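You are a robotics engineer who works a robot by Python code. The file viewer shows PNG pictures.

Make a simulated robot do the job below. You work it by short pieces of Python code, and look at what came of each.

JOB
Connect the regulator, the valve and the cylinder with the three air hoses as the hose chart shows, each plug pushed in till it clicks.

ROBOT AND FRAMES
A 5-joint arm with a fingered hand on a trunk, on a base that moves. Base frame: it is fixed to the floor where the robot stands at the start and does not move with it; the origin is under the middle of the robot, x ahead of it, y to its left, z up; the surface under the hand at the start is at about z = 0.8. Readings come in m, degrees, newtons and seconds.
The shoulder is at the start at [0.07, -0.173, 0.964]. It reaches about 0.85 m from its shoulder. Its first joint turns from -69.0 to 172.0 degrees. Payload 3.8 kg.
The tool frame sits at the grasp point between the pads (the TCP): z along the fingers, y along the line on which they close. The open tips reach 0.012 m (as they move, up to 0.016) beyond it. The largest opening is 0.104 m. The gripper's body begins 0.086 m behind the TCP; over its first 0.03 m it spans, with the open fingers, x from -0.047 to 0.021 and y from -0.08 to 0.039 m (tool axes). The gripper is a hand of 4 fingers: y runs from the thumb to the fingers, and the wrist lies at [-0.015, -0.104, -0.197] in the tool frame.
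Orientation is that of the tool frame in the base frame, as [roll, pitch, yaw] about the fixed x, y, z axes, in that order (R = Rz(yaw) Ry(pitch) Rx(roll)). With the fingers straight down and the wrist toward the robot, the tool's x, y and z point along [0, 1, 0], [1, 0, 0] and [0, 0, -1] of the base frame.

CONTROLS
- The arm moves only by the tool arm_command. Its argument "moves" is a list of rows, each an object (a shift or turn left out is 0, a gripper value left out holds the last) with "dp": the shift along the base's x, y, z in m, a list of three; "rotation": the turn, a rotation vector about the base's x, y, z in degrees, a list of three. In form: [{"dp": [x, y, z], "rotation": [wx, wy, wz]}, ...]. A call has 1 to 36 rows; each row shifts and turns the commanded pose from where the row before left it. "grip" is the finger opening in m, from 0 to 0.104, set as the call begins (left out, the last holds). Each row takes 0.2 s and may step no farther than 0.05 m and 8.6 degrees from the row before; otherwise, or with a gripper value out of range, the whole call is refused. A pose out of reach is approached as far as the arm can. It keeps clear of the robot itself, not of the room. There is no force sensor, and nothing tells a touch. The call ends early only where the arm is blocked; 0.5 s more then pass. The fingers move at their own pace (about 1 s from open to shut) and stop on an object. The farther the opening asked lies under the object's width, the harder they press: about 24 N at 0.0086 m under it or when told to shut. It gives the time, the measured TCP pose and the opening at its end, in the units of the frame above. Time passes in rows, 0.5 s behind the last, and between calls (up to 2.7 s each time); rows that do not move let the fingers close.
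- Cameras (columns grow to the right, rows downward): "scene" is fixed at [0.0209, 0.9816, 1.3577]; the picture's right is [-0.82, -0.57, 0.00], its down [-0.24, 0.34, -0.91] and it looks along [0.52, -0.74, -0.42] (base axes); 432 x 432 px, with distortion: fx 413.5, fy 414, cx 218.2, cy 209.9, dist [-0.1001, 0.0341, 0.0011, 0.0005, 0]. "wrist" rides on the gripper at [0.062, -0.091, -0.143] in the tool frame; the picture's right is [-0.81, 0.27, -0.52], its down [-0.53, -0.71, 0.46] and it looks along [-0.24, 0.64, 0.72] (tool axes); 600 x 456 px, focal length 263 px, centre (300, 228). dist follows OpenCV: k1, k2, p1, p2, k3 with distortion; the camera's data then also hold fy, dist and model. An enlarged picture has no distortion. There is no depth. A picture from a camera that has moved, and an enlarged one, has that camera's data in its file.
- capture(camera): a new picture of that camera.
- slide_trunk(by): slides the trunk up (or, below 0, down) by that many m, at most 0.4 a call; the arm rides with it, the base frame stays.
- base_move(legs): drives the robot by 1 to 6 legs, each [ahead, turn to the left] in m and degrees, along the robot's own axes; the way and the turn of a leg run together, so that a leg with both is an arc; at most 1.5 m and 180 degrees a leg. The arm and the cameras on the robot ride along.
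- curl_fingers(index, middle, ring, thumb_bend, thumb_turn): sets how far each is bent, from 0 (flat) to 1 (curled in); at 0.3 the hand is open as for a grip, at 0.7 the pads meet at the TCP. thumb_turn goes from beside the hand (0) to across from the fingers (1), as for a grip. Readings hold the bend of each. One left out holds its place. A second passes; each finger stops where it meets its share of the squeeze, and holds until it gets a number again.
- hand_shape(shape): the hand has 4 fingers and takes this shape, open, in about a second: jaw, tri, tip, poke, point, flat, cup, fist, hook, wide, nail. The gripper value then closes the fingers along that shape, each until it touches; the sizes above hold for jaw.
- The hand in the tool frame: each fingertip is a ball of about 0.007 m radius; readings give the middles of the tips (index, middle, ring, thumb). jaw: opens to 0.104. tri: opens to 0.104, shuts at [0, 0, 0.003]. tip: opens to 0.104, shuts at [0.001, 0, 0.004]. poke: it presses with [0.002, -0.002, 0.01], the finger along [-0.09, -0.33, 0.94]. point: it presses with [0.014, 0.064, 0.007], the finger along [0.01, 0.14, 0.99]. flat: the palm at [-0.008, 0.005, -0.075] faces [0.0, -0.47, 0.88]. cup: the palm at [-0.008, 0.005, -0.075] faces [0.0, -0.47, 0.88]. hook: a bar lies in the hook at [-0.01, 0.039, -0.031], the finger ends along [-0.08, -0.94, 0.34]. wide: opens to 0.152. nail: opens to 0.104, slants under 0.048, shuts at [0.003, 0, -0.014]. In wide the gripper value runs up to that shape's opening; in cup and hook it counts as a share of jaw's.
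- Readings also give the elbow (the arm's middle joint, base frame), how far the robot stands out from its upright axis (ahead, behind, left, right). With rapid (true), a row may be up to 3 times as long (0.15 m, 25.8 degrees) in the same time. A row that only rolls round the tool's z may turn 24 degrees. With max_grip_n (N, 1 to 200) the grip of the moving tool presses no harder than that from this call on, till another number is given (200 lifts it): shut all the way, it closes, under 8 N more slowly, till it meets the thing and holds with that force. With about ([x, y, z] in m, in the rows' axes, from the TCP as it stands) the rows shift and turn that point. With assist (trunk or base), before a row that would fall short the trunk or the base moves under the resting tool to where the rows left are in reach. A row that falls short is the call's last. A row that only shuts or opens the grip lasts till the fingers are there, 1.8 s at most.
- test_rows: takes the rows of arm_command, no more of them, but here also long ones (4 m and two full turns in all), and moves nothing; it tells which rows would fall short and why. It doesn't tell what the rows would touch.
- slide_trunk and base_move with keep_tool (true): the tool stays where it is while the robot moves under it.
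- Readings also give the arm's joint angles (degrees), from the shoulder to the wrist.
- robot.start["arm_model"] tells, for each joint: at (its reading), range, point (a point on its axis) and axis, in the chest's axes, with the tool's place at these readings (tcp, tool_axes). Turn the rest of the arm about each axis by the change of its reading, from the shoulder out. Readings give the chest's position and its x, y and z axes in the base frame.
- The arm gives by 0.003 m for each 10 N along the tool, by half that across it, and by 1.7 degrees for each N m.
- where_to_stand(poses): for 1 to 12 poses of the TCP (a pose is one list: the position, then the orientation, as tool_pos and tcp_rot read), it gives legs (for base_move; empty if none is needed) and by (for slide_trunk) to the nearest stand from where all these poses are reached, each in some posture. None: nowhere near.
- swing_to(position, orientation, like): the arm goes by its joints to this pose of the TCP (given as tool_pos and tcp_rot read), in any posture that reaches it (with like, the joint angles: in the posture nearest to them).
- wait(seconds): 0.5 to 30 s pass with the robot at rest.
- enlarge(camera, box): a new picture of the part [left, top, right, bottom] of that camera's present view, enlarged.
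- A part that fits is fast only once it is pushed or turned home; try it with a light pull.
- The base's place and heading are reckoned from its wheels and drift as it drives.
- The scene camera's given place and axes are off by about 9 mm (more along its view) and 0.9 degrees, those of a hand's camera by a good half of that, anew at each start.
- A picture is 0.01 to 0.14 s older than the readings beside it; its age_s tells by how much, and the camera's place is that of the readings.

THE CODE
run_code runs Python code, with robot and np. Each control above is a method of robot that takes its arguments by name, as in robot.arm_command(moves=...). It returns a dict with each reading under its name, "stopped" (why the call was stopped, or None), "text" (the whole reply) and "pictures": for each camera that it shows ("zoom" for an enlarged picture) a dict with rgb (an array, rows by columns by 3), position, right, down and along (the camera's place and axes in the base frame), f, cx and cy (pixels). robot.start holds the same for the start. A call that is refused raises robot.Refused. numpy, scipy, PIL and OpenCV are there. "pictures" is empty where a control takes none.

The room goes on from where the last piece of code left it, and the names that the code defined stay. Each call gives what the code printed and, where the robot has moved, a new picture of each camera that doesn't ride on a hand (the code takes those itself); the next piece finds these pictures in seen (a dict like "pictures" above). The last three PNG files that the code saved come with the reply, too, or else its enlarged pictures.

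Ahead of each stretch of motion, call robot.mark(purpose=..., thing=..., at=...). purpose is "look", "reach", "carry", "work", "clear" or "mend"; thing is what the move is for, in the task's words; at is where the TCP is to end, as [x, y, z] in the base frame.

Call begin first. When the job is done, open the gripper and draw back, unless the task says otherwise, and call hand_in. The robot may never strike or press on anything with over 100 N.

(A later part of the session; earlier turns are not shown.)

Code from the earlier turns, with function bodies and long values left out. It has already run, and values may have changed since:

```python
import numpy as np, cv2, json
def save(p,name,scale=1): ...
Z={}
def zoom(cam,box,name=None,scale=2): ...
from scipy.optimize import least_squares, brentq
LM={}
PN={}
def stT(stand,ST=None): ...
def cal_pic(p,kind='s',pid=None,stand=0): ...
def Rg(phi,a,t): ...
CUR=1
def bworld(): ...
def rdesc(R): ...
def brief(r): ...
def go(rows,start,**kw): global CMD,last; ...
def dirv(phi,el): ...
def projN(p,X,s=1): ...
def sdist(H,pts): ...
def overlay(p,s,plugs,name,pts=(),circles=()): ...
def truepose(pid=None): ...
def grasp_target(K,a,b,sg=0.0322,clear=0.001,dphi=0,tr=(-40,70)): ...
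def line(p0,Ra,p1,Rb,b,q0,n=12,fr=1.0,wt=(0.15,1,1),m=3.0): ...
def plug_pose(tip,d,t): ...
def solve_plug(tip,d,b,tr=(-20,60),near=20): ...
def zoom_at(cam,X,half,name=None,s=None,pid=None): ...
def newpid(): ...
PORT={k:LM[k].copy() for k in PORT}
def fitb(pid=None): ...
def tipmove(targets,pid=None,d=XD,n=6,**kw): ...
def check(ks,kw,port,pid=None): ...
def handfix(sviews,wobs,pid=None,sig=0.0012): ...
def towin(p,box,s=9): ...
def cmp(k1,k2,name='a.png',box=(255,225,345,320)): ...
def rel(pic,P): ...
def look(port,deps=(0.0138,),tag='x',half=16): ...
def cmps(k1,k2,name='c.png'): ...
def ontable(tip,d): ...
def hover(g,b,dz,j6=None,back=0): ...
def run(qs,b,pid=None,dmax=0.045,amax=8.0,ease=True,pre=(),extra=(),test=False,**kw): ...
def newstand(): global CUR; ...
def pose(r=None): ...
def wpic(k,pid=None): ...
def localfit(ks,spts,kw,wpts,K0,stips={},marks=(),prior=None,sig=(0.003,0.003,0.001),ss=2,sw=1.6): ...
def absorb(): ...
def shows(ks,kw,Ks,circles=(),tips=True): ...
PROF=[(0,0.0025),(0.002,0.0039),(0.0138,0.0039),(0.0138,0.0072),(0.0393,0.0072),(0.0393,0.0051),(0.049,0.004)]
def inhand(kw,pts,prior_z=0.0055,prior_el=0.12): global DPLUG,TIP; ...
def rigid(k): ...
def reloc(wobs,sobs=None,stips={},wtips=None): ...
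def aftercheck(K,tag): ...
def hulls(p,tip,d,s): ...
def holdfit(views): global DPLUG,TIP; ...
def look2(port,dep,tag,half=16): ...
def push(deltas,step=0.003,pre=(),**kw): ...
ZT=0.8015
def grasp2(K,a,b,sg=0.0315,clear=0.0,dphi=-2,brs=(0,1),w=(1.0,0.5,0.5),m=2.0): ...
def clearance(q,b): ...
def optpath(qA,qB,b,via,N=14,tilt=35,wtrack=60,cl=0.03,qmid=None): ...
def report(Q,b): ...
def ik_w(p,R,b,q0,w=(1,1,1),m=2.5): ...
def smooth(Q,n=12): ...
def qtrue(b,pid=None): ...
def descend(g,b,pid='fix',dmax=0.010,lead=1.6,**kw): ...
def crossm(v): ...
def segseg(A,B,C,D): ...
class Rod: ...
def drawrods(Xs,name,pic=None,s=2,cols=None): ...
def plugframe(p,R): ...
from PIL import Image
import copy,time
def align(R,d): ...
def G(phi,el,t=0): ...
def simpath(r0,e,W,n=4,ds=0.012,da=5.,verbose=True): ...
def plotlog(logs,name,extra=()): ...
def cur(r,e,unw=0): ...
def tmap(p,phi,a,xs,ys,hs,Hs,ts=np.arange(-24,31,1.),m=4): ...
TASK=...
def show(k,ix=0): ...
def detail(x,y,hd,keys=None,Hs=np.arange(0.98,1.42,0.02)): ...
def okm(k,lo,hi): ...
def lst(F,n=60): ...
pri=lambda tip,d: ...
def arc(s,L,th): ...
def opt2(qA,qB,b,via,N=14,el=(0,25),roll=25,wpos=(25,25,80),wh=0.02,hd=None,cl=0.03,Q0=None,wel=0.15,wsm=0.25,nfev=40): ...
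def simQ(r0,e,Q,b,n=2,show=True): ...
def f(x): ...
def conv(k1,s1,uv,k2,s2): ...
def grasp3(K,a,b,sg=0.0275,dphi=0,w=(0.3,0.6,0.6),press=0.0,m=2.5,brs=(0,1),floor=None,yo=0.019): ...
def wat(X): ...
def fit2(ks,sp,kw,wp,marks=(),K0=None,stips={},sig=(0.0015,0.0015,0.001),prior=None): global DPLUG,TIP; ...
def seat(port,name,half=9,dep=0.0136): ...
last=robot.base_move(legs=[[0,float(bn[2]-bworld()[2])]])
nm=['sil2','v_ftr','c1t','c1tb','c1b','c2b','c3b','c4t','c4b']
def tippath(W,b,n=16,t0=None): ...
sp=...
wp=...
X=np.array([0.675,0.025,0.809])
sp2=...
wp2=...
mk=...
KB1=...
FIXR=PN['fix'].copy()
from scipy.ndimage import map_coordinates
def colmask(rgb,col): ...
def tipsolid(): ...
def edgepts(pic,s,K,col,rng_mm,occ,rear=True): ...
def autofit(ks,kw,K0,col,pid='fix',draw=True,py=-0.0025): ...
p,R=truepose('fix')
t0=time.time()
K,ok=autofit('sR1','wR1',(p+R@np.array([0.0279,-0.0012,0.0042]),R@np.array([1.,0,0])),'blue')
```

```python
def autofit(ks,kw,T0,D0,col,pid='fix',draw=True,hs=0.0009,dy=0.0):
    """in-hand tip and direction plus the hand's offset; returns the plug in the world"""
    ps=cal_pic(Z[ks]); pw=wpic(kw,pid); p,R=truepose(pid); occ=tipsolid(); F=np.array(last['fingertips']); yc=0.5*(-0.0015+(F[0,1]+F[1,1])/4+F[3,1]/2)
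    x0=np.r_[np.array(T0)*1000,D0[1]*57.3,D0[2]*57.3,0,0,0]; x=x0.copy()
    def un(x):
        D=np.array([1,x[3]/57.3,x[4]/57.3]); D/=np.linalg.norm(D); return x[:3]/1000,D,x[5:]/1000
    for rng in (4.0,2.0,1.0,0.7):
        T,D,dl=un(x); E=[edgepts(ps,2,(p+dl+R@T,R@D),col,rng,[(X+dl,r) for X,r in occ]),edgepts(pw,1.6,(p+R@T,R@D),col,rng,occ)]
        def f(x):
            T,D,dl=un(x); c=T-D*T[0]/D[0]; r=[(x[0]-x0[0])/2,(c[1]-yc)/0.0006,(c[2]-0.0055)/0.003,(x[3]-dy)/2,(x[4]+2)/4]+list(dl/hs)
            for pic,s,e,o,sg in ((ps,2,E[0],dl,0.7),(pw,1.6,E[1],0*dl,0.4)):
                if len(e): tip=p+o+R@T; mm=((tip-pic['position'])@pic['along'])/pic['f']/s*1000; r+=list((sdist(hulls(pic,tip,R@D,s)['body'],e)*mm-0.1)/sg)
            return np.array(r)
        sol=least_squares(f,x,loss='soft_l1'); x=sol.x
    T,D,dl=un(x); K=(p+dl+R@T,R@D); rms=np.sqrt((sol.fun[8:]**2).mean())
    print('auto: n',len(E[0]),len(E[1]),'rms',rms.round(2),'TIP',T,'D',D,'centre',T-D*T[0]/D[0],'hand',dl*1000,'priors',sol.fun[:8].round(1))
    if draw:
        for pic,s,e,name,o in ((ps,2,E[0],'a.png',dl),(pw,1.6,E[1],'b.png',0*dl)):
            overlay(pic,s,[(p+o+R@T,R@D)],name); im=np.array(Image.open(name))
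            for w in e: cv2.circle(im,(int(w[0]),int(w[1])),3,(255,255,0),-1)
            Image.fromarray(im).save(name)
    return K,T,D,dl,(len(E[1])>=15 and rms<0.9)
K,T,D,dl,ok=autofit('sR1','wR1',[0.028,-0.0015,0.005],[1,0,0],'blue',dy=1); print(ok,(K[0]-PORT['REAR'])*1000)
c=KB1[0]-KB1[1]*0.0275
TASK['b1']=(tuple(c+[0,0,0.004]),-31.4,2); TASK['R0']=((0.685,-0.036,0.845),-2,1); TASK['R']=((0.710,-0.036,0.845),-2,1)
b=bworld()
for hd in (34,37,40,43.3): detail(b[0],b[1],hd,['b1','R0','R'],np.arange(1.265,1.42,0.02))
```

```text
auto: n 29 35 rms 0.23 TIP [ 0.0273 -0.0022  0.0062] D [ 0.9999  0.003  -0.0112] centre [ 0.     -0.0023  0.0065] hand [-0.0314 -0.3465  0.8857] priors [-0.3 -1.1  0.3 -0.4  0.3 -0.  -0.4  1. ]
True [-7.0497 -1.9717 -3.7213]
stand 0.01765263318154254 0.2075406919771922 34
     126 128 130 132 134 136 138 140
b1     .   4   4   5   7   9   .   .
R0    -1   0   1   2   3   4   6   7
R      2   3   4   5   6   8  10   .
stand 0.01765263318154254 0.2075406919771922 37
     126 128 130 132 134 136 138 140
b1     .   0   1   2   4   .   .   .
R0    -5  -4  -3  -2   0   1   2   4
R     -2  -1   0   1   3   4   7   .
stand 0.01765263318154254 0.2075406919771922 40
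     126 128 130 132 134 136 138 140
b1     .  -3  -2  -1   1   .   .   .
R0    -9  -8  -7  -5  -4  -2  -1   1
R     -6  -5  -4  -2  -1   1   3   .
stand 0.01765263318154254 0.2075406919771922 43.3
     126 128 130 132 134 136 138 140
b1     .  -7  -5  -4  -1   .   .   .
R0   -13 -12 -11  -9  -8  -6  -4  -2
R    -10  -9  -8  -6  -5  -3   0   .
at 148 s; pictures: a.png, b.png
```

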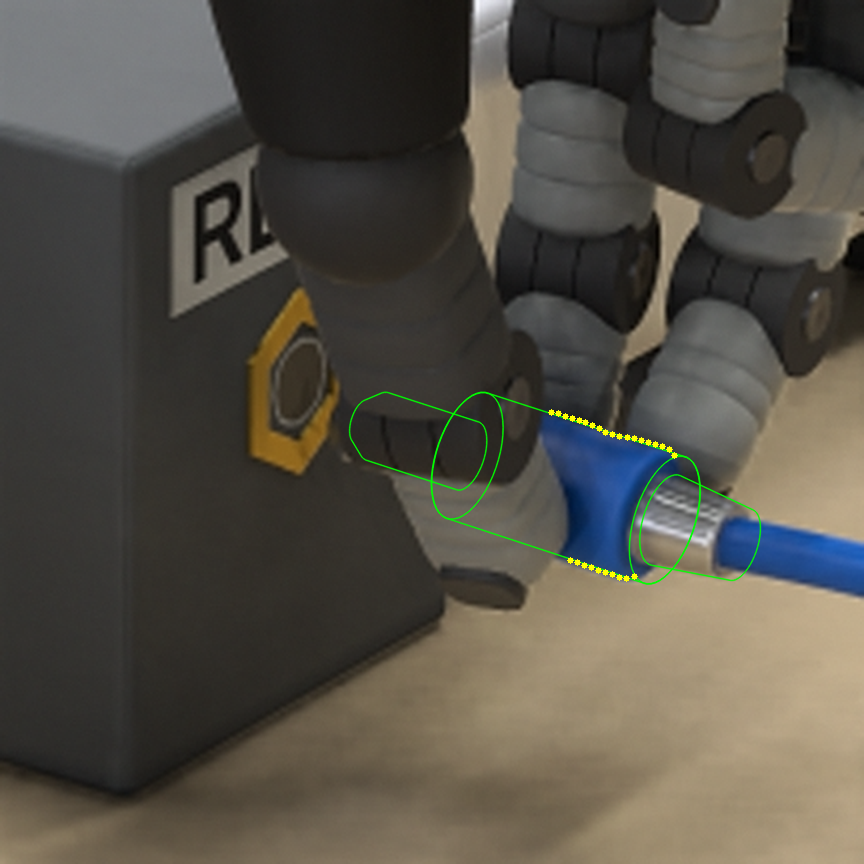

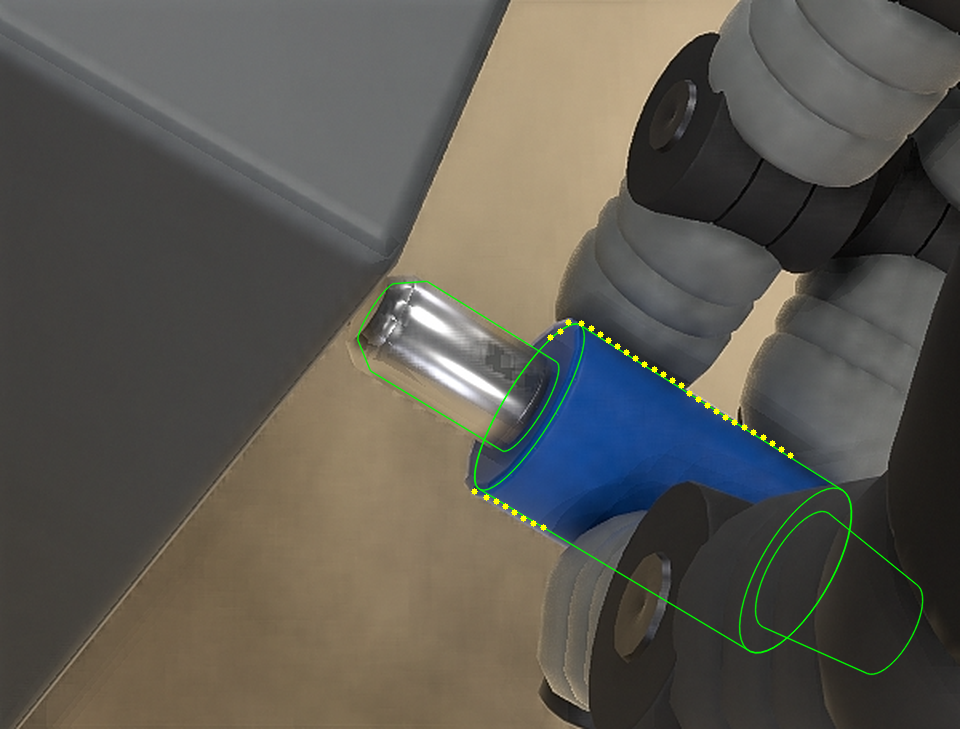

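```python
PN['fix']=FIXR*0.7; absorb(); PN.pop('fix',None)
bn=bworld(); bn[2]=38.7
g=grasp3(KB1,1.5,bn,sg=0.0277,press=-0.0005); print(g[0],g[2:])
robot.mark(purpose='mend',thing='blue hose plug that slipped',at=wat(g[0]))
last=robot.base_move(legs=[[0,float(bn[2]-bworld()[2])]]); brief(last); newstand(); b=bworld(); print(b)
g=grasp3(KB1,1.5,b,sg=0.0277,press=-0.0005)
qh=ik_w(g[0]+[0,0,0.028],Rg(-30,7,-1),b,g[2]); qA=qtrue(b)
Q=[qA+(qh-qA)*f for f in np.linspace(0,1,13)]; report(Q[::3],b)
run(Q,b,dmax=0.03,amax=7,grip=0.026,max_grip_n=200)
aftercheck(KB1,'h4')
Z['wh4b']=zoom('wrist',[130,60,430,288]); pw=wpic('wh4b'); overlay(pw,1.6,[],'c.png',pts=[LM[n] for n in nm]); print({n:projN(pw,LM[n],1.6)[0].round(0) for n in nm})
```

```text
[0.6684 0.0225 0.8131] (array([ 34.9812,  33.3713,  32.5828, -98.6944, 133.6214]), array([-31.4,   1.5,   0.3]), np.float64(0.0))
stopped None | t 149.8 | world [ 0.6626 -0.0914  0.8424] [ -3.2   2.7 -10.6] | open 0.0 | q [  9.3  44.1  62.  -97.  115.5] | h 1.3266
   tips [[0.008, 0.0018, 0.0042], [-0.0083, 0.002, 0.003], [-0.025, -0.0054, -0.0642], [0.0004, -0.0047, 0.0013]] [0.7, 0.71, 1.0, 0.71, 1.0]
[ 0.0175  0.207  38.8855  1.3266]
[ 10.  44.  61. -97. 115.] [ 0.663 -0.091  0.842] [ -3.   3. -11.] elbow [ 0.38 -0.02  1.09] clear 0.024
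[ 14.  42.  59. -99. 121.] [ 0.664 -0.066  0.839] [-10.   5.  -8.] elbow [ 0.39 -0.    1.09] clear 0.021
[  18.   39.   56. -102.  126.] [ 0.666 -0.038  0.837] [-17.   6.  -5.] elbow [0.4  0.02 1.09] clear 0.021
[  23.   37.   53. -105.  132.] [ 0.667 -0.009  0.838] [-24.   7.  -3.] elbow [0.41 0.04 1.09] clear 0.022
[  27.   35.   51. -107.  137.] [0.668 0.023 0.841] [-30.   7.  -1.] elbow [0.42 0.07 1.09] clear 0.026
6 rows: every row is in reach
stopped None | t 151.4 | world [0.6693 0.0224 0.8405] [-29.8   7.   -1. ] | open 0.0243 | q [  26.7   34.5   51.3 -107.7  137.1] | h 1.3266
   tips [[0.0091, 0.0197, 0.0044], [-0.0094, 0.0209, 0.0042], [-0.0254, -0.0068, -0.0552], [0.0008, -0.0203, 0.0034]] [0.6, 0.6, 0.95, 0.62, 1.0]
   meas-cmd [ 0.863  -0.1559 -0.5518] [-0.0697  0.0037  0.0694]
in tool s=32 [-0.0089 -0.0004  0.0308] [0.9946 0.0268 0.1002]
{'sil2': array([-411., 3344.]), 'v_ftr': array([ 437., 1605.]), 'c1t': array([324., 447.]), 'c1tb': array([-98., 399.]), 'c1b': array([248., 638.]), 'c2b': array([240., 430.]), 'c3b': array([230., 160.]), 'c4t': array([ 264., -167.]), 'c4b': array([227.,  56.])}
at 151 s; pictures: scene, a.png, b.png, c.png
```

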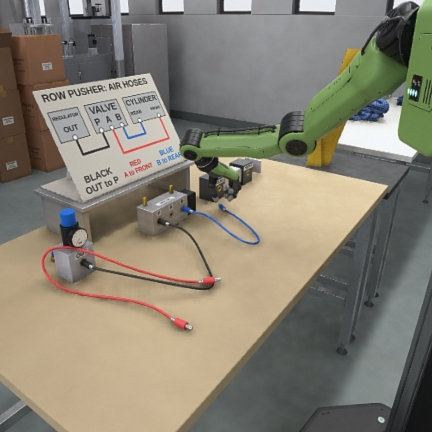

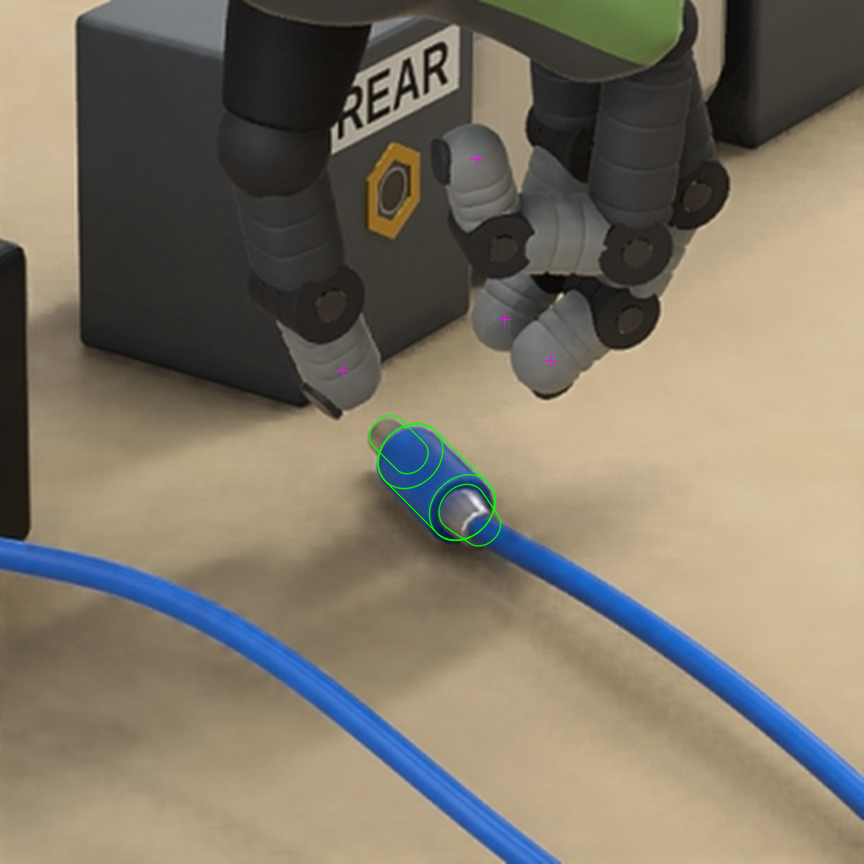

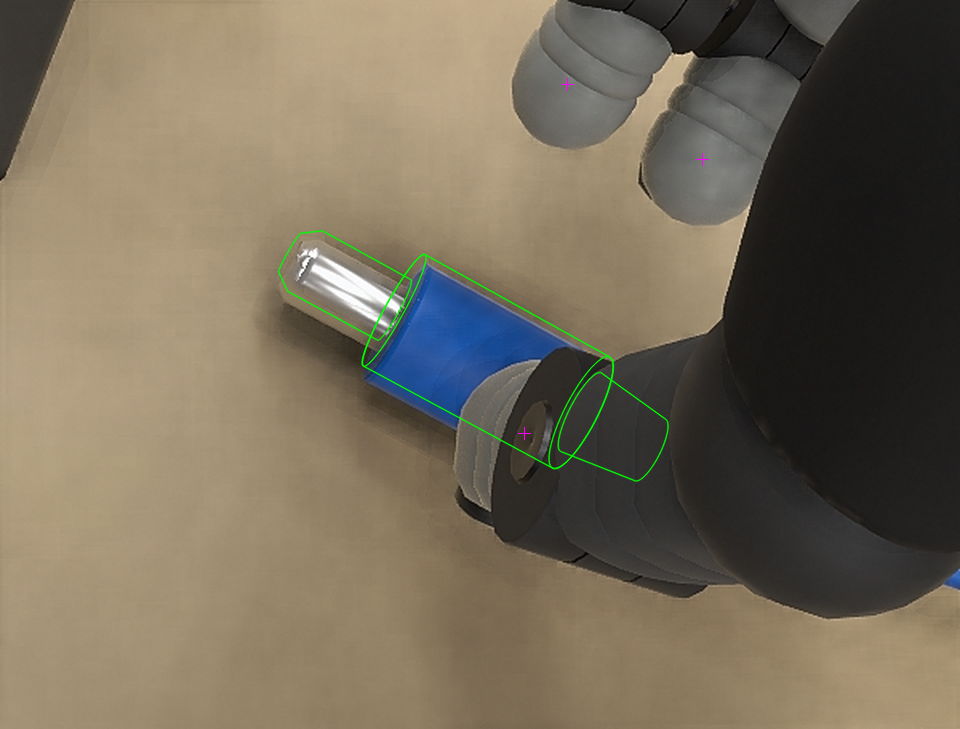

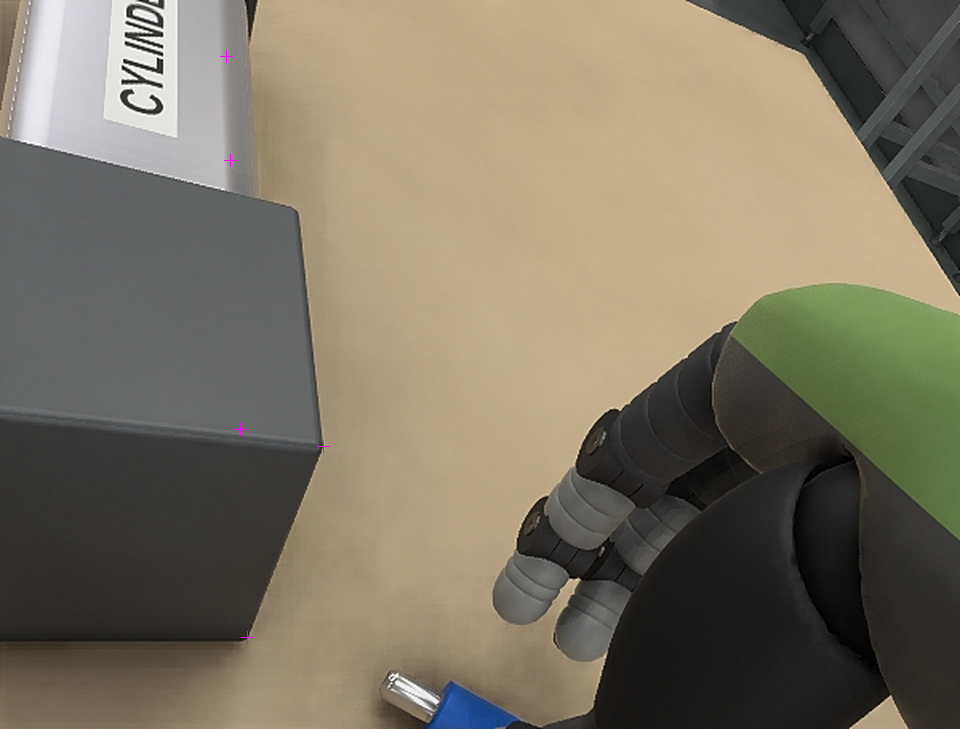

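```python
wp=dict(body=[(470,286),(530,318),(570,341),(400,399),(445,423)],front=[(364,377),(427,265),(388,318)],nip=[(280,283),(297,250),(320,241),(370,266),(310,319),(360,345)])
mk=[(LM[n],conv('wh4b',1.6,uv,'wh4',1.6),3*Z['wh4']['f']/Z['wh4b']['f']) for n,uv in dict(c1t=(321,448),c1b=(247,640)).items()]
KB1=localfit('sb2',sp2,'wh4',wp,KB1,marks=mk,prior=lambda tip,d:[(tip[2]-d[2]*0.0393-ZT-0.0071)/0.0008],sig=(0.002,0.002,0.001))
absorb(); b=bworld(); shows('sh4','wh4',[KB1])
g=grasp3(KB1,1.5,b,sg=0.0277,press=-0.0003); print(b,g[0],g[2:],g[1].T@(KB1[0]-g[0]),g[1].T@KB1[1])
descend(g,b,dmax=0.012); 
Z['sg4']=zoom_at('scene',KB1[0]-KB1[1]*0.025,12); Z['wg4']=zoom_at('wrist',KB1[0]-KB1[1]*0.025,45); shows('sg4','wg4',[KB1])
p,R=truepose(); print(R.T@(KB1[0]-p),R.T@KB1[1])
```

```text
tip [0.6918 0.0087 0.8099] phi,el [-31.2035   1.3613] hand fix mm [-0.8353 -1.2485 -0.8971] 
 sd [0.32 0.48 0.34 0.49 0.56 0.41 0.75 1.19] rms 0.74 max 1.8
[ 0.0167  0.2056 38.8855  1.3266] [0.668  0.0231 0.8129] (array([ 34.9062,  33.3933,  32.6228, -98.6714, 133.5735]), array([-31.2,   1.5,   0.2]), np.float64(0.0)) [0.0277 0.     0.0038] [1.     0.     0.0025]
[  27.1   34.5   50.1 -106.8  136.9] [0.6685 0.0212 0.8396] [-29.8   7.   -0.8]
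[  28.2   34.3   47.7 -105.8  136.4] [0.6683 0.0217 0.8352] [-30.1   6.1  -0.7]
[  29.3   34.    45.2 -104.7  135.9] [0.6682 0.0222 0.8307] [-30.3   5.2  -0.7]
[  30.5   33.8   42.4 -103.4  135.4] [0.6681 0.0227 0.8263] [-30.5   4.3  -0.5]
[  31.8   33.6   39.5 -102.1  134.8] [0.668  0.0231 0.8218] [-30.7   3.4  -0.3]
[  33.3   33.5   36.2 -100.5  134.2] [0.668  0.0231 0.8174] [-31.    2.4  -0.1]
[ 34.9  33.4  32.6 -98.7 133.6] [0.668  0.0231 0.8129] [-31.2   1.5   0.2]
4 rows: every row is in reach
stopped None | t 152.7 | world [0.6686 0.0237 0.8138] [-31.    1.4   0.1] | open 0.0243 | q [ 34.6  33.3  33.6 -99.4 133.6] | h 1.3266
   tips [[0.0091, 0.0197, 0.0044], [-0.0094, 0.0209, 0.0042], [-0.0254, -0.0068, -0.0552], [0.0008, -0.0203, 0.0034]] [0.6, 0.6, 0.95, 0.62, 1.0]
   meas-cmd [0.6401 0.568  0.0361] [-0.0775  0.1685  0.214 ]
[0.0274 0.0009 0.0046] [1.     0.0038 0.0007]
at 153 s; pictures: scene, a.png, b.png
```

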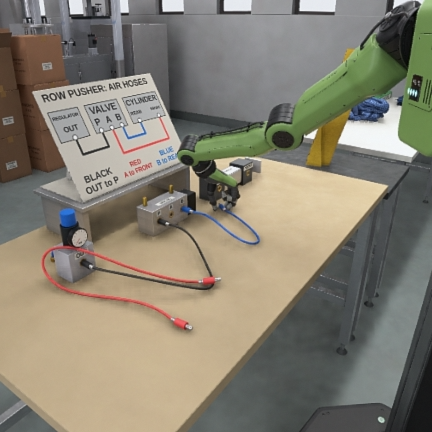

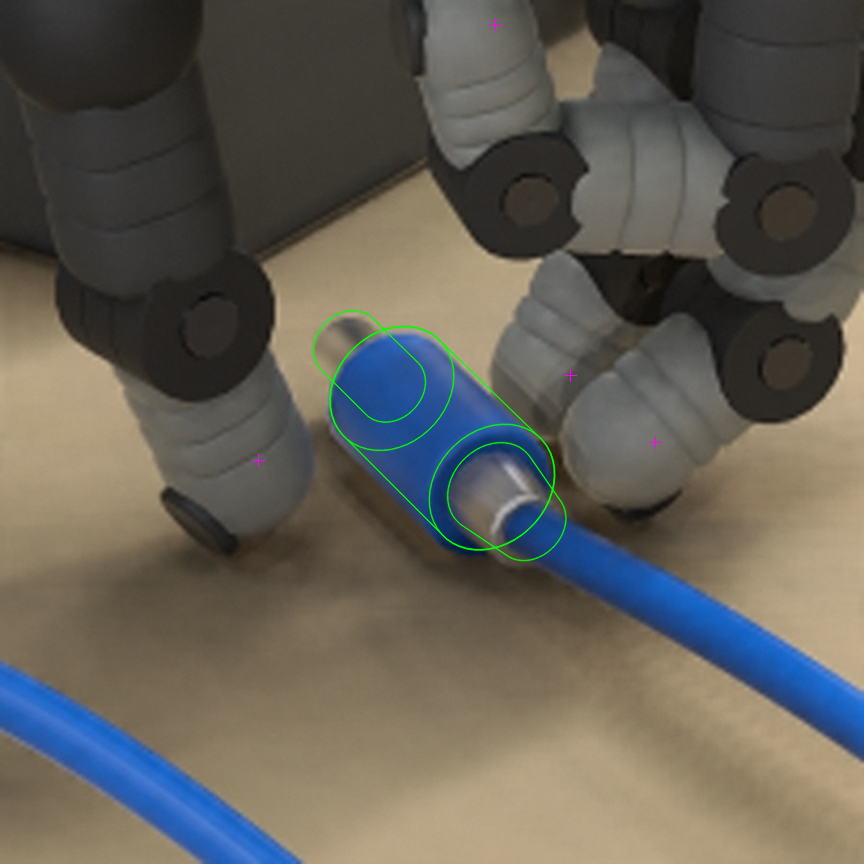

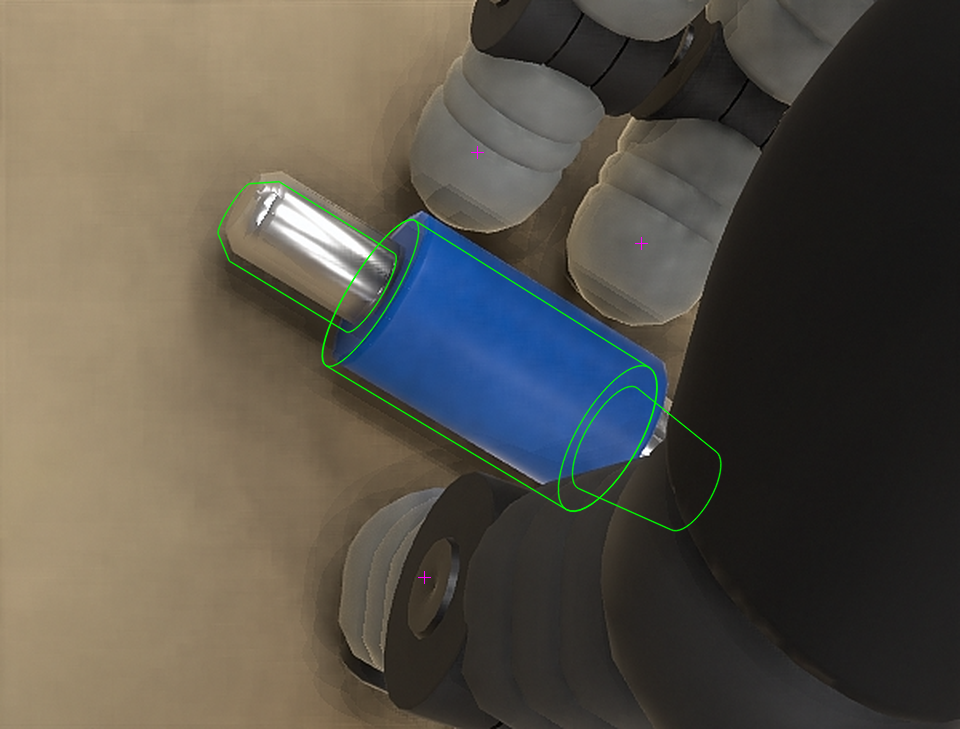

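```python
BLK=dict(REAR=((0.7213,-0.0679,ZT),(0.7801,-0.0046,0.8763)),FRONT=((0.7214,-0.2473,ZT),(0.7802,-0.1842,0.8763)))
def blockfit(kw,box,pid=None,name=None,sig=0.0015):
    pw=wpic(kw,pid); a=cv2.GaussianBlur(pw['rgb'].astype(float),(0,0),0.7); M=0.06-(a[...,0]-a[...,2])/(a.sum(-1)+20)
    lo,hi=map(np.array,box); C=np.array([[x,y,z] for x in (lo[0],hi[0]) for y in (lo[1],hi[1]) for z in (lo[2],hi[2])])
    def hull(dl,ins=0):
        P=projN(pw,C-dl-ins*np.sign(C-C.mean(0))*[1,1,1]*np.where(C[:,2:]>0.85,[1,1,1],[1,1,0]),1.6); return P[cv2.convexHull(P.astype(np.float32),returnPoints=False)[:,0]]
    x=np.zeros(4)
    for rng in (22,8,5):
        H=hull(x[:3]/1000,x[3]/1000); c=H.mean(0); E=[]
        for u0,u1 in zip(H,np.roll(H,-1,0)):
            L=np.linalg.norm(u1-u0); e=(u1-u0)/L; n=np.array([e[1],-e[0]]); n*=np.sign(n@(u0-c))
            for l in np.arange(20,L-20,14):
                ts=np.arange(-rng-6,rng+6,0.25); P=u0+e*l+ts[:,None]*n; v=map_coordinates(M,[P[:,1]/1.6-0.5,P[:,0]/1.6-0.5],order=1,cval=np.nan)
                if np.isnan(v).any(): continue
                k=[j for j in range(24,len(ts)-24) if v[j]>0>=v[j+1] and (v[j-20:j]>0).all() and (v[j+2:j+22]<0).all()]
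                if k: E.append(P[min(k,key=lambda j:abs(ts[j]))])
        E=np.array(E)
        sol=least_squares(lambda x:np.r_[x[:3]/sig/1000,(x[3]-0.2)/0.2,sdist(hull(x[:3]/1000,x[3]/1000),E)/3.5],x,loss='soft_l1'); x=sol.x
    print('block: n',len(E),'hand fix mm',x.round(2),'rms px',(3.5*np.sqrt((sol.fun[4:]**2).mean())).round(1),'sd',np.sqrt(np.diag(np.linalg.pinv(sol.jac.T@sol.jac))).round(2))
    if name:
        im=np.array(Image.fromarray(pw['rgb']).resize((960,729))); cv2.polylines(im,[hull(x[:3]/1000,x[3]/1000).astype(np.int32)],True,(0,255,0),1)
        for w in E: cv2.circle(im,(int(w[0]),int(w[1])),2,(255,0,0),-1)
        Image.fromarray(im).save(name)
    return x[:3]/1000,len(E)
PN.pop('fix',None)
Z['wg4b']=zoom('wrist',[20,30,380,304]); dl,n=blockfit('wg4b',BLK['REAR'],None,'c.png')
wp=dict(body=[(480,245),(560,294),(640,344),(400,401),(470,441),(530,476)],front=[(329,350),(418,211),(390,236)],rear=[(667,385)],nip=[(220,225),(245,183),(275,171),(330,205),(270,282),(310,306)])
K=localfit('sb2',sp2,'wg4',wp,KB1,prior=lambda tip,d:[(tip[2]-d[2]*0.0393-ZT-0.0071)/0.0005],sig=(0.002,0.002,0.001)); print(truepose('fix')[0],g[0])
```

```text
block: n 82 hand fix mm [ 0.11  0.67 -0.78  0.29] rms px 1.9 sd [0.13 0.61 0.74 0.18]
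tip [0.6919 0.0087 0.8097] phi,el [-31.0575   1.1512] hand fix mm [-0.5439 -0.3149 -2.3931] 
 sd [0.69 1.01 0.61 0.5  0.58 0.92 1.05 1.13] rms 0.91 max 2.4
[0.6681 0.0234 0.8114] [0.668  0.0231 0.8129]
at 153 s; pictures: c.png
```

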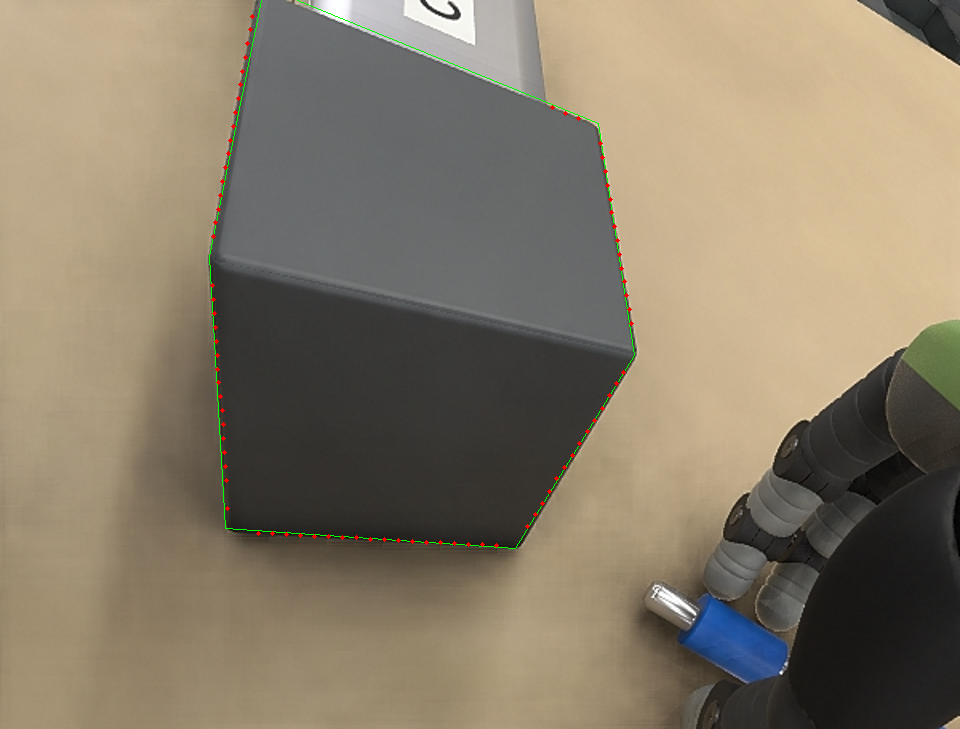

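```python
print({k:v for k,v in Z['wR1'].items() if k not in ('rgb',)})
for k in ('wc3','sR1','wR1','wR1b','sR2'): print(k,{n:Z[k].get(n) for n in ('age_s','time_s','time')})
t0=time.time(); r=robot.enlarge(camera='wrist',box=[20,30,380,304]); print(time.time()-t0,{k:v for k,v in r.items() if k!='pictures'})
t0=time.time(); r=robot.capture(camera='scene'); print(time.time()-t0,r['text'])
t0=time.time(); dl,n=blockfit('wg4b',BLK['REAR']); print(time.time()-t0)
t0=time.time(); robot.test_rows(moves=[{'dp':[0,0,0.01]}]); print(time.time()-t0)
print(PROF)
```

```text
{'position': array([0.7415, 0.0653, 0.9695]), 'right': array([-0.8353, -0.1831,  0.5184]), 'down': array([-0.5094,  0.6124, -0.6045]), 'along': array([-0.2067, -0.769 , -0.6048]), 'f': 1489.4, 'cx': 464.2, 'cy': 29.9, 'age_s': 0.112}
wc3 {'age_s': 0.123, 'time_s': None, 'time': None}
sR1 {'age_s': 0.128, 'time_s': None, 'time': None}
wR1 {'age_s': 0.112, 'time_s': None, 'time': None}
wR1b {'age_s': 0.134, 'time_s': None, 'time': None}
sR2 {'age_s': 0.141, 'time_s': None, 'time': None}
0.9640579223632812 {'stopped': None, 'text': '1.66 times; it has an f, cx and cy of its own', '1.66 times; it has an f, cx and cy of its own': ''}
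0.6354384422302246 taken
block: n 82 hand fix mm [ 0.11  0.67 -0.78  0.29] rms px 1.9 sd [0.13 0.61 0.74 0.18]
0.10855317115783691
1.3706817626953125
[(0, 0.0025), (0.002, 0.0039), (0.0138, 0.0039), (0.0138, 0.0072), (0.0393, 0.0072), (0.0393, 0.0051), (0.049, 0.004)]
at 153 s; pictures: scene, 518_zoom.png
```

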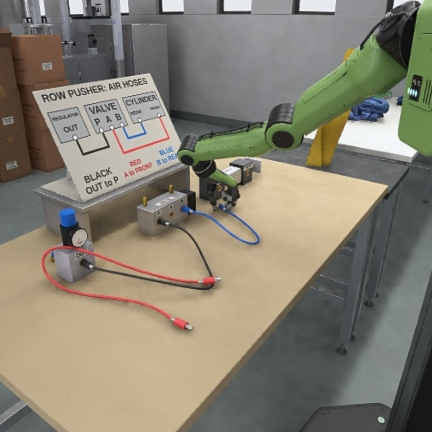

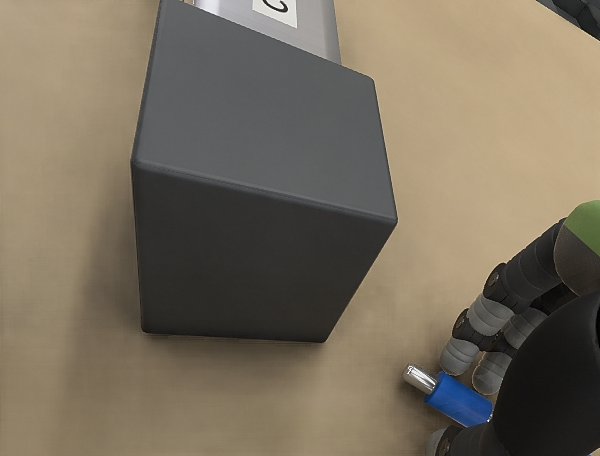

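```python
def Kmat(p): return np.array([[p['f'],0,p['cx']-0.5],[0,p['f'],p['cy']-0.5],[0,0,1.]])
def warp(src,dst): return cv2.warpPerspective(Z[src]['rgb'],Kmat(Z[dst])@np.linalg.inv(Kmat(Z[src])),(600,456),flags=cv2.INTER_CUBIC)
A=Z['wR1']['rgb']; B=warp('wR1b','wR1'); C=warp('wc3','wR1')
im=np.array(Image.fromarray(A).resize((1200,912),Image.LANCZOS))
for I,c in ((A,(255,255,0)),(B,(255,0,0)),(C,(0,255,0))):
    m=cv2.resize(cv2.GaussianBlur(colmask(I,'blue'),(0,0),1.5),(1200,912))>0
    cs,_=cv2.findContours(m.astype(np.uint8),cv2.RETR_EXTERNAL,cv2.CHAIN_APPROX_NONE); cv2.drawContours(im,cs,-1,c,1)
Image.fromarray(im).save('a.png')
```

```text
at 153 s; pictures: a.png
```

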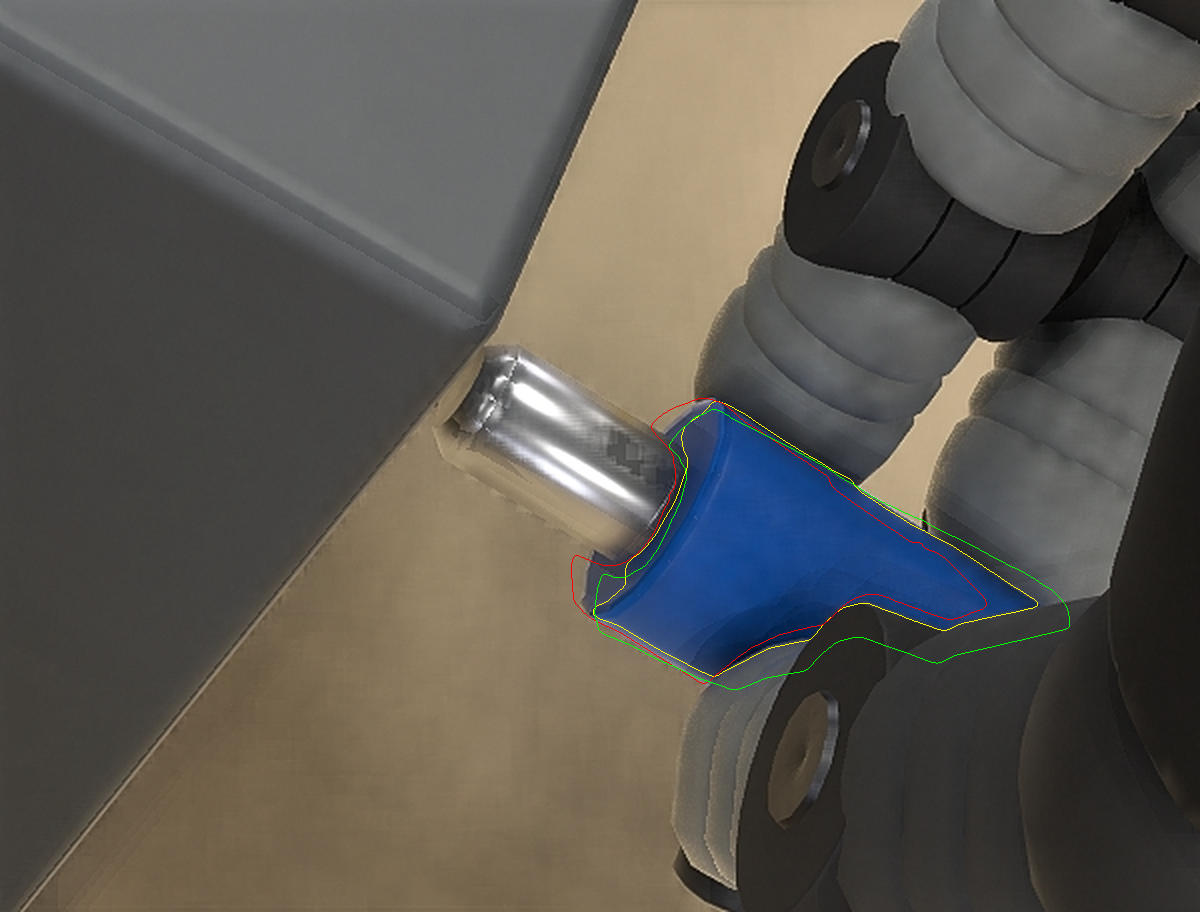

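```python
print({k:(v['rgb'].shape,v.get('age_s')) for k,v in last['pictures'].items()}); print(last['text'])
PN.pop('fix',None); CH=truepose()[0]+np.array([0.0001,0.0007,-0.0008])
go([{'dp':[0,0,-0.0007]},{'dp':[0,0,0]},{'dp':[0,0,0]}],pose(),grip=0.0,max_grip_n=7); CH=CH+[0,0,-0.0007]
Z['sc4']=zoom_at('scene',KB1[0]-KB1[1]*0.025,12); Z['wc4']=zoom_at('wrist',KB1[0]-KB1[1]*0.025,45); shows('sc4','wc4',[KB1])
Z['wc4b']=zoom('wrist',[20,30,380,304]); dl,n=blockfit('wc4b',BLK['REAR']); print(truepose()[0]+dl,CH)
```

```text
{}
time_s: 152.7
tool_pos: [0.6704, 0.0158, 0.8137]
tcp_rot: [-179.9, -1.4, -31.7]
opening: 0.0243
shape: tri
bend: [0.6, 0.6, 0.95, 0.62, 1.0]
fingertips: [[0.0091, 0.0197, 0.0044], [-0.0094, 0.0209, 0.0042], [-0.0254, -0.0068, -0.0552], [0.0008, -0.0203, 0.0034]]
joint angles: [34.6, 33.3, 0.0, 33.6, 0.0, -99.4, 133.6]
elbow: [0.4423, 0.0837, 1.11]
joints allow a turn about the tool's z of: [10.0, -10.0]
trunk travel left (down, up): [-0.778, 0.162]
robot x, y, heading: [0.0234, 0.2046, 38.1]
stands out: [0.544, 0.272, 0.309, 0.585]
chest position: [0.0214, 0.2057, 1.3266]
chest axes: [[0.7867, 0.6174, 0.0], [-0.6174, 0.7867, 0.0002], [0.0001, -0.0002, 1.0]]
stopped None | t 154.3 | world [0.6698 0.0229 0.813 ] [-31.    1.4   0.1] | open 0.0103 | q [ 34.7  33.4  33.2 -99.1 133.5] | h 1.3266
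   tips [[0.009, 0.0122, 0.0039], [-0.0093, 0.0131, 0.0046], [-0.0247, -0.007, -0.0618], [-0.0001, -0.0124, 0.0026]] [0.66, 0.66, 1.0, 0.66, 1.0]
   meas-cmd [ 1.1061 -0.8015 -0.1033] [ 0.0199 -0.0532 -0.0274]
block: n 82 hand fix mm [-0.39  1.02 -0.86  0.28] rms px 1.5 sd [0.13 0.61 0.74 0.18]
[0.6694 0.0239 0.8122] [0.6687 0.0244 0.8123]
at 154 s; pictures: scene, a.png, b.png
```

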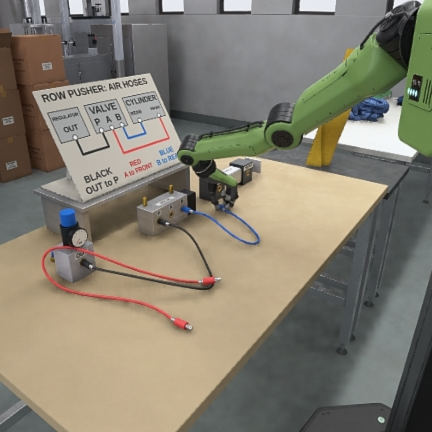

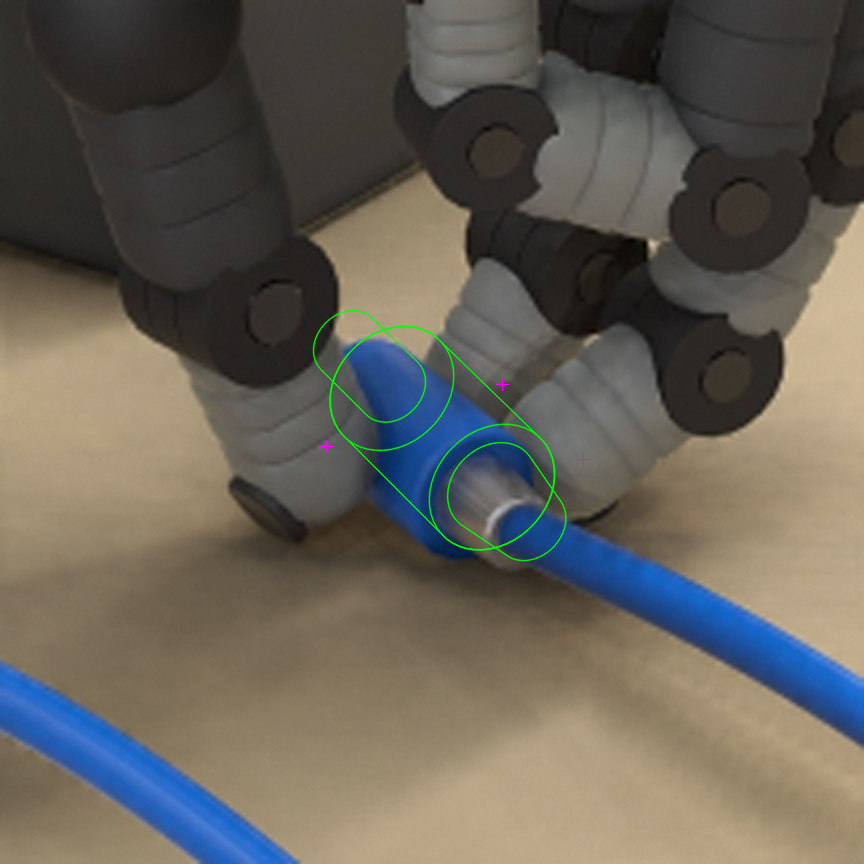

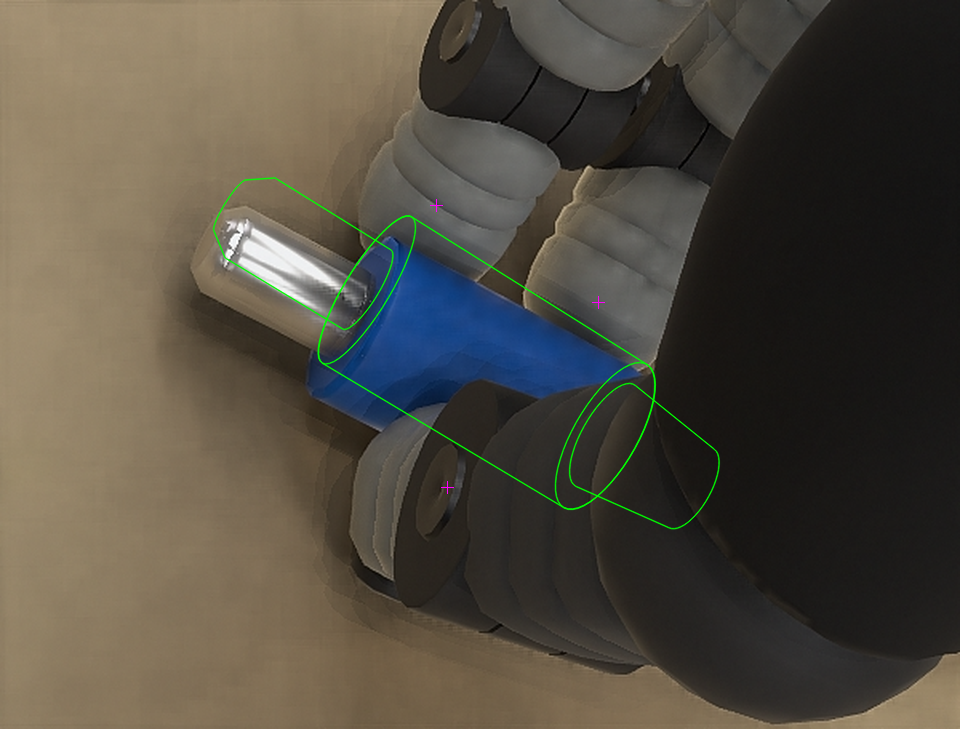

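```python
TT=np.linspace(0,2*np.pi,32,endpoint=False)[:,None]; CT,ST=np.cos(TT),np.sin(TT)
def chull(pic,tip,d,s,s0,s1,r0,r1):
    e1=np.array([d[1],-d[0],0]); e1/=np.linalg.norm(e1); e2=np.array([d[1]*e1[2]-d[2]*e1[1],d[2]*e1[0]-d[0]*e1[2],d[0]*e1[1]-d[1]*e1[0]]); c=CT*e1+ST*e2
    P=projN(pic,np.vstack([tip-d*s0+c*r0,tip-d*s1+c*r1]),s); return P[cv2.convexHull(P.astype(np.float32),returnPoints=False)[:,0]]
def bodyh(pic,tip,d,s): return chull(pic,tip,d,s,0.0138,0.0393,0.0073,0.0073)
def edges2(M,pic,s,tip,d,rng,occ):
    H=bodyh(pic,tip,d,s); mm=((tip-pic['position'])@pic['along'])/pic['f']/s*1000; Hc=np.vstack([H,H[:1]]); e=np.diff(Hc,axis=0); l=np.linalg.norm(e,axis=1); L=np.r_[0,np.cumsum(l)]
    a=np.arange(0,L[-1],0.7/mm); i=np.searchsorted(L,a,side='right')-1; t=e[i]/l[i,None]; U=Hc[i]+t*(a-L[i])[:,None]; N=np.c_[t[:,1],-t[:,0]]; N*=np.sign(((U-H.mean(0))*N).sum(1))[:,None]
    ts=np.arange(-rng-0.7,rng+0.7,0.07)/mm; P=U[:,None]+ts[None,:,None]*N[:,None]
    v=map_coordinates(M,[P[...,1]/s-0.5,P[...,0]/s-0.5],order=1,cval=np.nan); pos=np.cumsum(v>0,1); neg=np.cumsum(v<0,1); j=np.arange(10,len(ts)-11)
    ok=(pos[:,j]-pos[:,j-10]==10)&(neg[:,j+10]-neg[:,j]==10); sc=np.where(ok,np.abs(ts[j])[None],1e9); k=sc.argmin(1); W=P[np.arange(len(U)),j[k]][sc.min(1)<1e8]
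    if not len(W): return W
    keep=np.ones(len(W),bool)
    for X,r in occ: keep&=np.linalg.norm(W-projN(pic,X,s)[0],axis=1)>r*pic['f']*s/((X-pic['position'])@pic['along'])
    keep&=(sdist(chull(pic,tip,d,s,0.001,0.0138,0.0039,0.0039),W)*mm>0.8)&(sdist(chull(pic,tip,d,s,0.0393,0.06,0.0051,0.0035),W)*mm>0.8)
    return W[keep]
def fastfit(ks,kw,T0,D0,col,pid='fix',hs=0.0006,sy=0.0008,sz=0.0015,sd=(2.5,3),draw=False):
    pw=wpic(kw,pid); p,R=truepose(pid); occ=tipsolid(); V=[(pw,1.6,0,0.4)]+([(cal_pic(Z[ks]),2,1,0.7)] if ks else [])
    Ms=[cv2.GaussianBlur(colmask(v[0]['rgb'],col).astype(np.float32),(0,0),0.8) for v in V]
    T0=np.array(T0); D0=np.array(D0); c0=T0-D0*T0[0]/D0[0]; x0=np.r_[T0[0]*1000,c0[1:]*1000,D0[1]*57.3,D0[2]*57.3,0,0,0]; x=x0.copy(); sg=np.r_[1.0,sy*1000,sz*1000,sd,[hs*1000]*3]
    def un(x):
        D=np.array([1,x[3]/57.3,x[4]/57.3]); T=(np.r_[0,x[1],x[2]]+D*x[0])/1000; return T,D/np.linalg.norm(D),x[5:]/1000
    def f(x):
        T,D,dl=un(x); r=[(x-x0)/sg]
        for (pic,s,u,g_),e in zip(V,E):
            if len(e): tip=p+u*dl+R@T; mm=((tip-pic['position'])@pic['along'])/pic['f']/s*1000; r.append((sdist(bodyh(pic,tip,R@D,s),e)*mm-0.1)/g_)
        return np.concatenate(r)
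    for rng in (4,2.5,1.8,1.2,0.7):
        T,D,dl=un(x); E=[edges2(M,pic,s,p+u*dl+R@T,R@D,rng,[(X+u*dl,r) for X,r in occ]) for M,(pic,s,u,_) in zip(Ms,V)]
        for it in range(2):
            r=f(x); J=np.array([(f(x+0.05*e)-r)/0.05 for e in np.eye(8)]).T; w=(1+r*r/2)**-0.5; w[:8]=1; x=x-np.linalg.solve(J.T@(J*w[:,None]),J.T@(w*r))
    r=f(x); T,D,dl=un(x); out=dict(K=(p+dl+R@T,R@D),T=T,D=D,dl=dl,n=[len(e) for e in E],rms=float(np.sqrt((r[8:]**2).mean())) if len(r)>8 else 9,pri=r[:8].round(1),c=x[1:3].round(1),E=E,V=V,p=p,R=R)
    if draw: drawfit(out)
    return out
def drawfit(o):
    print({k:o[k] for k in ('T','D','c','dl','n','rms','pri')})
    for (pic,s,u,_),e,name in zip(o['V'],o['E'],('b.png','a.png')):
        overlay(pic,s,[(o['p']+u*o['dl']+o['R']@o['T'],o['R']@o['D'])],name); im=np.array(Image.open(name))
        for w in e: cv2.circle(im,(int(w[0]),int(w[1])),2,(255,255,0),-1)
        Image.fromarray(im).save(name)
def setfix(X): PN.pop('fix',None); PN['fix']=np.r_[stT(CUR)[0].T@(np.array(X)-truepose()[0]),0,0,0]
setfix([0.6691,0.0241,0.8122]); p,R=truepose('fix'); print('axis height 7.3 mm is at tool z',(p[2]-ZT-0.0073)*1000)
t0=time.time(); o=fastfit('sc4','wc4',[0.028,-0.002,0.0036],[1,-0.04,0],'blue',sy=0.002,sz=0.0006); print(time.time()-t0); drawfit(o)
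```

```text
axis height 7.3 mm is at tool z 3.4000000000000425
0.11008214950561523
{'T': array([ 0.0262, -0.0026,  0.0047]), 'D': array([ 0.9984, -0.0333,  0.0452]), 'c': array([-1.7,  3.5]), 'dl': array([0.0001, 0.    , 0.0001]), 'n': [36, 50], 'rms': 0.17162497827453704, 'pri': array([-1.8, -0.4, -0.2,  0.2,  0.9,  0.2,  0. ,  0.1])}
at 154 s; pictures: b.png, a.png
```

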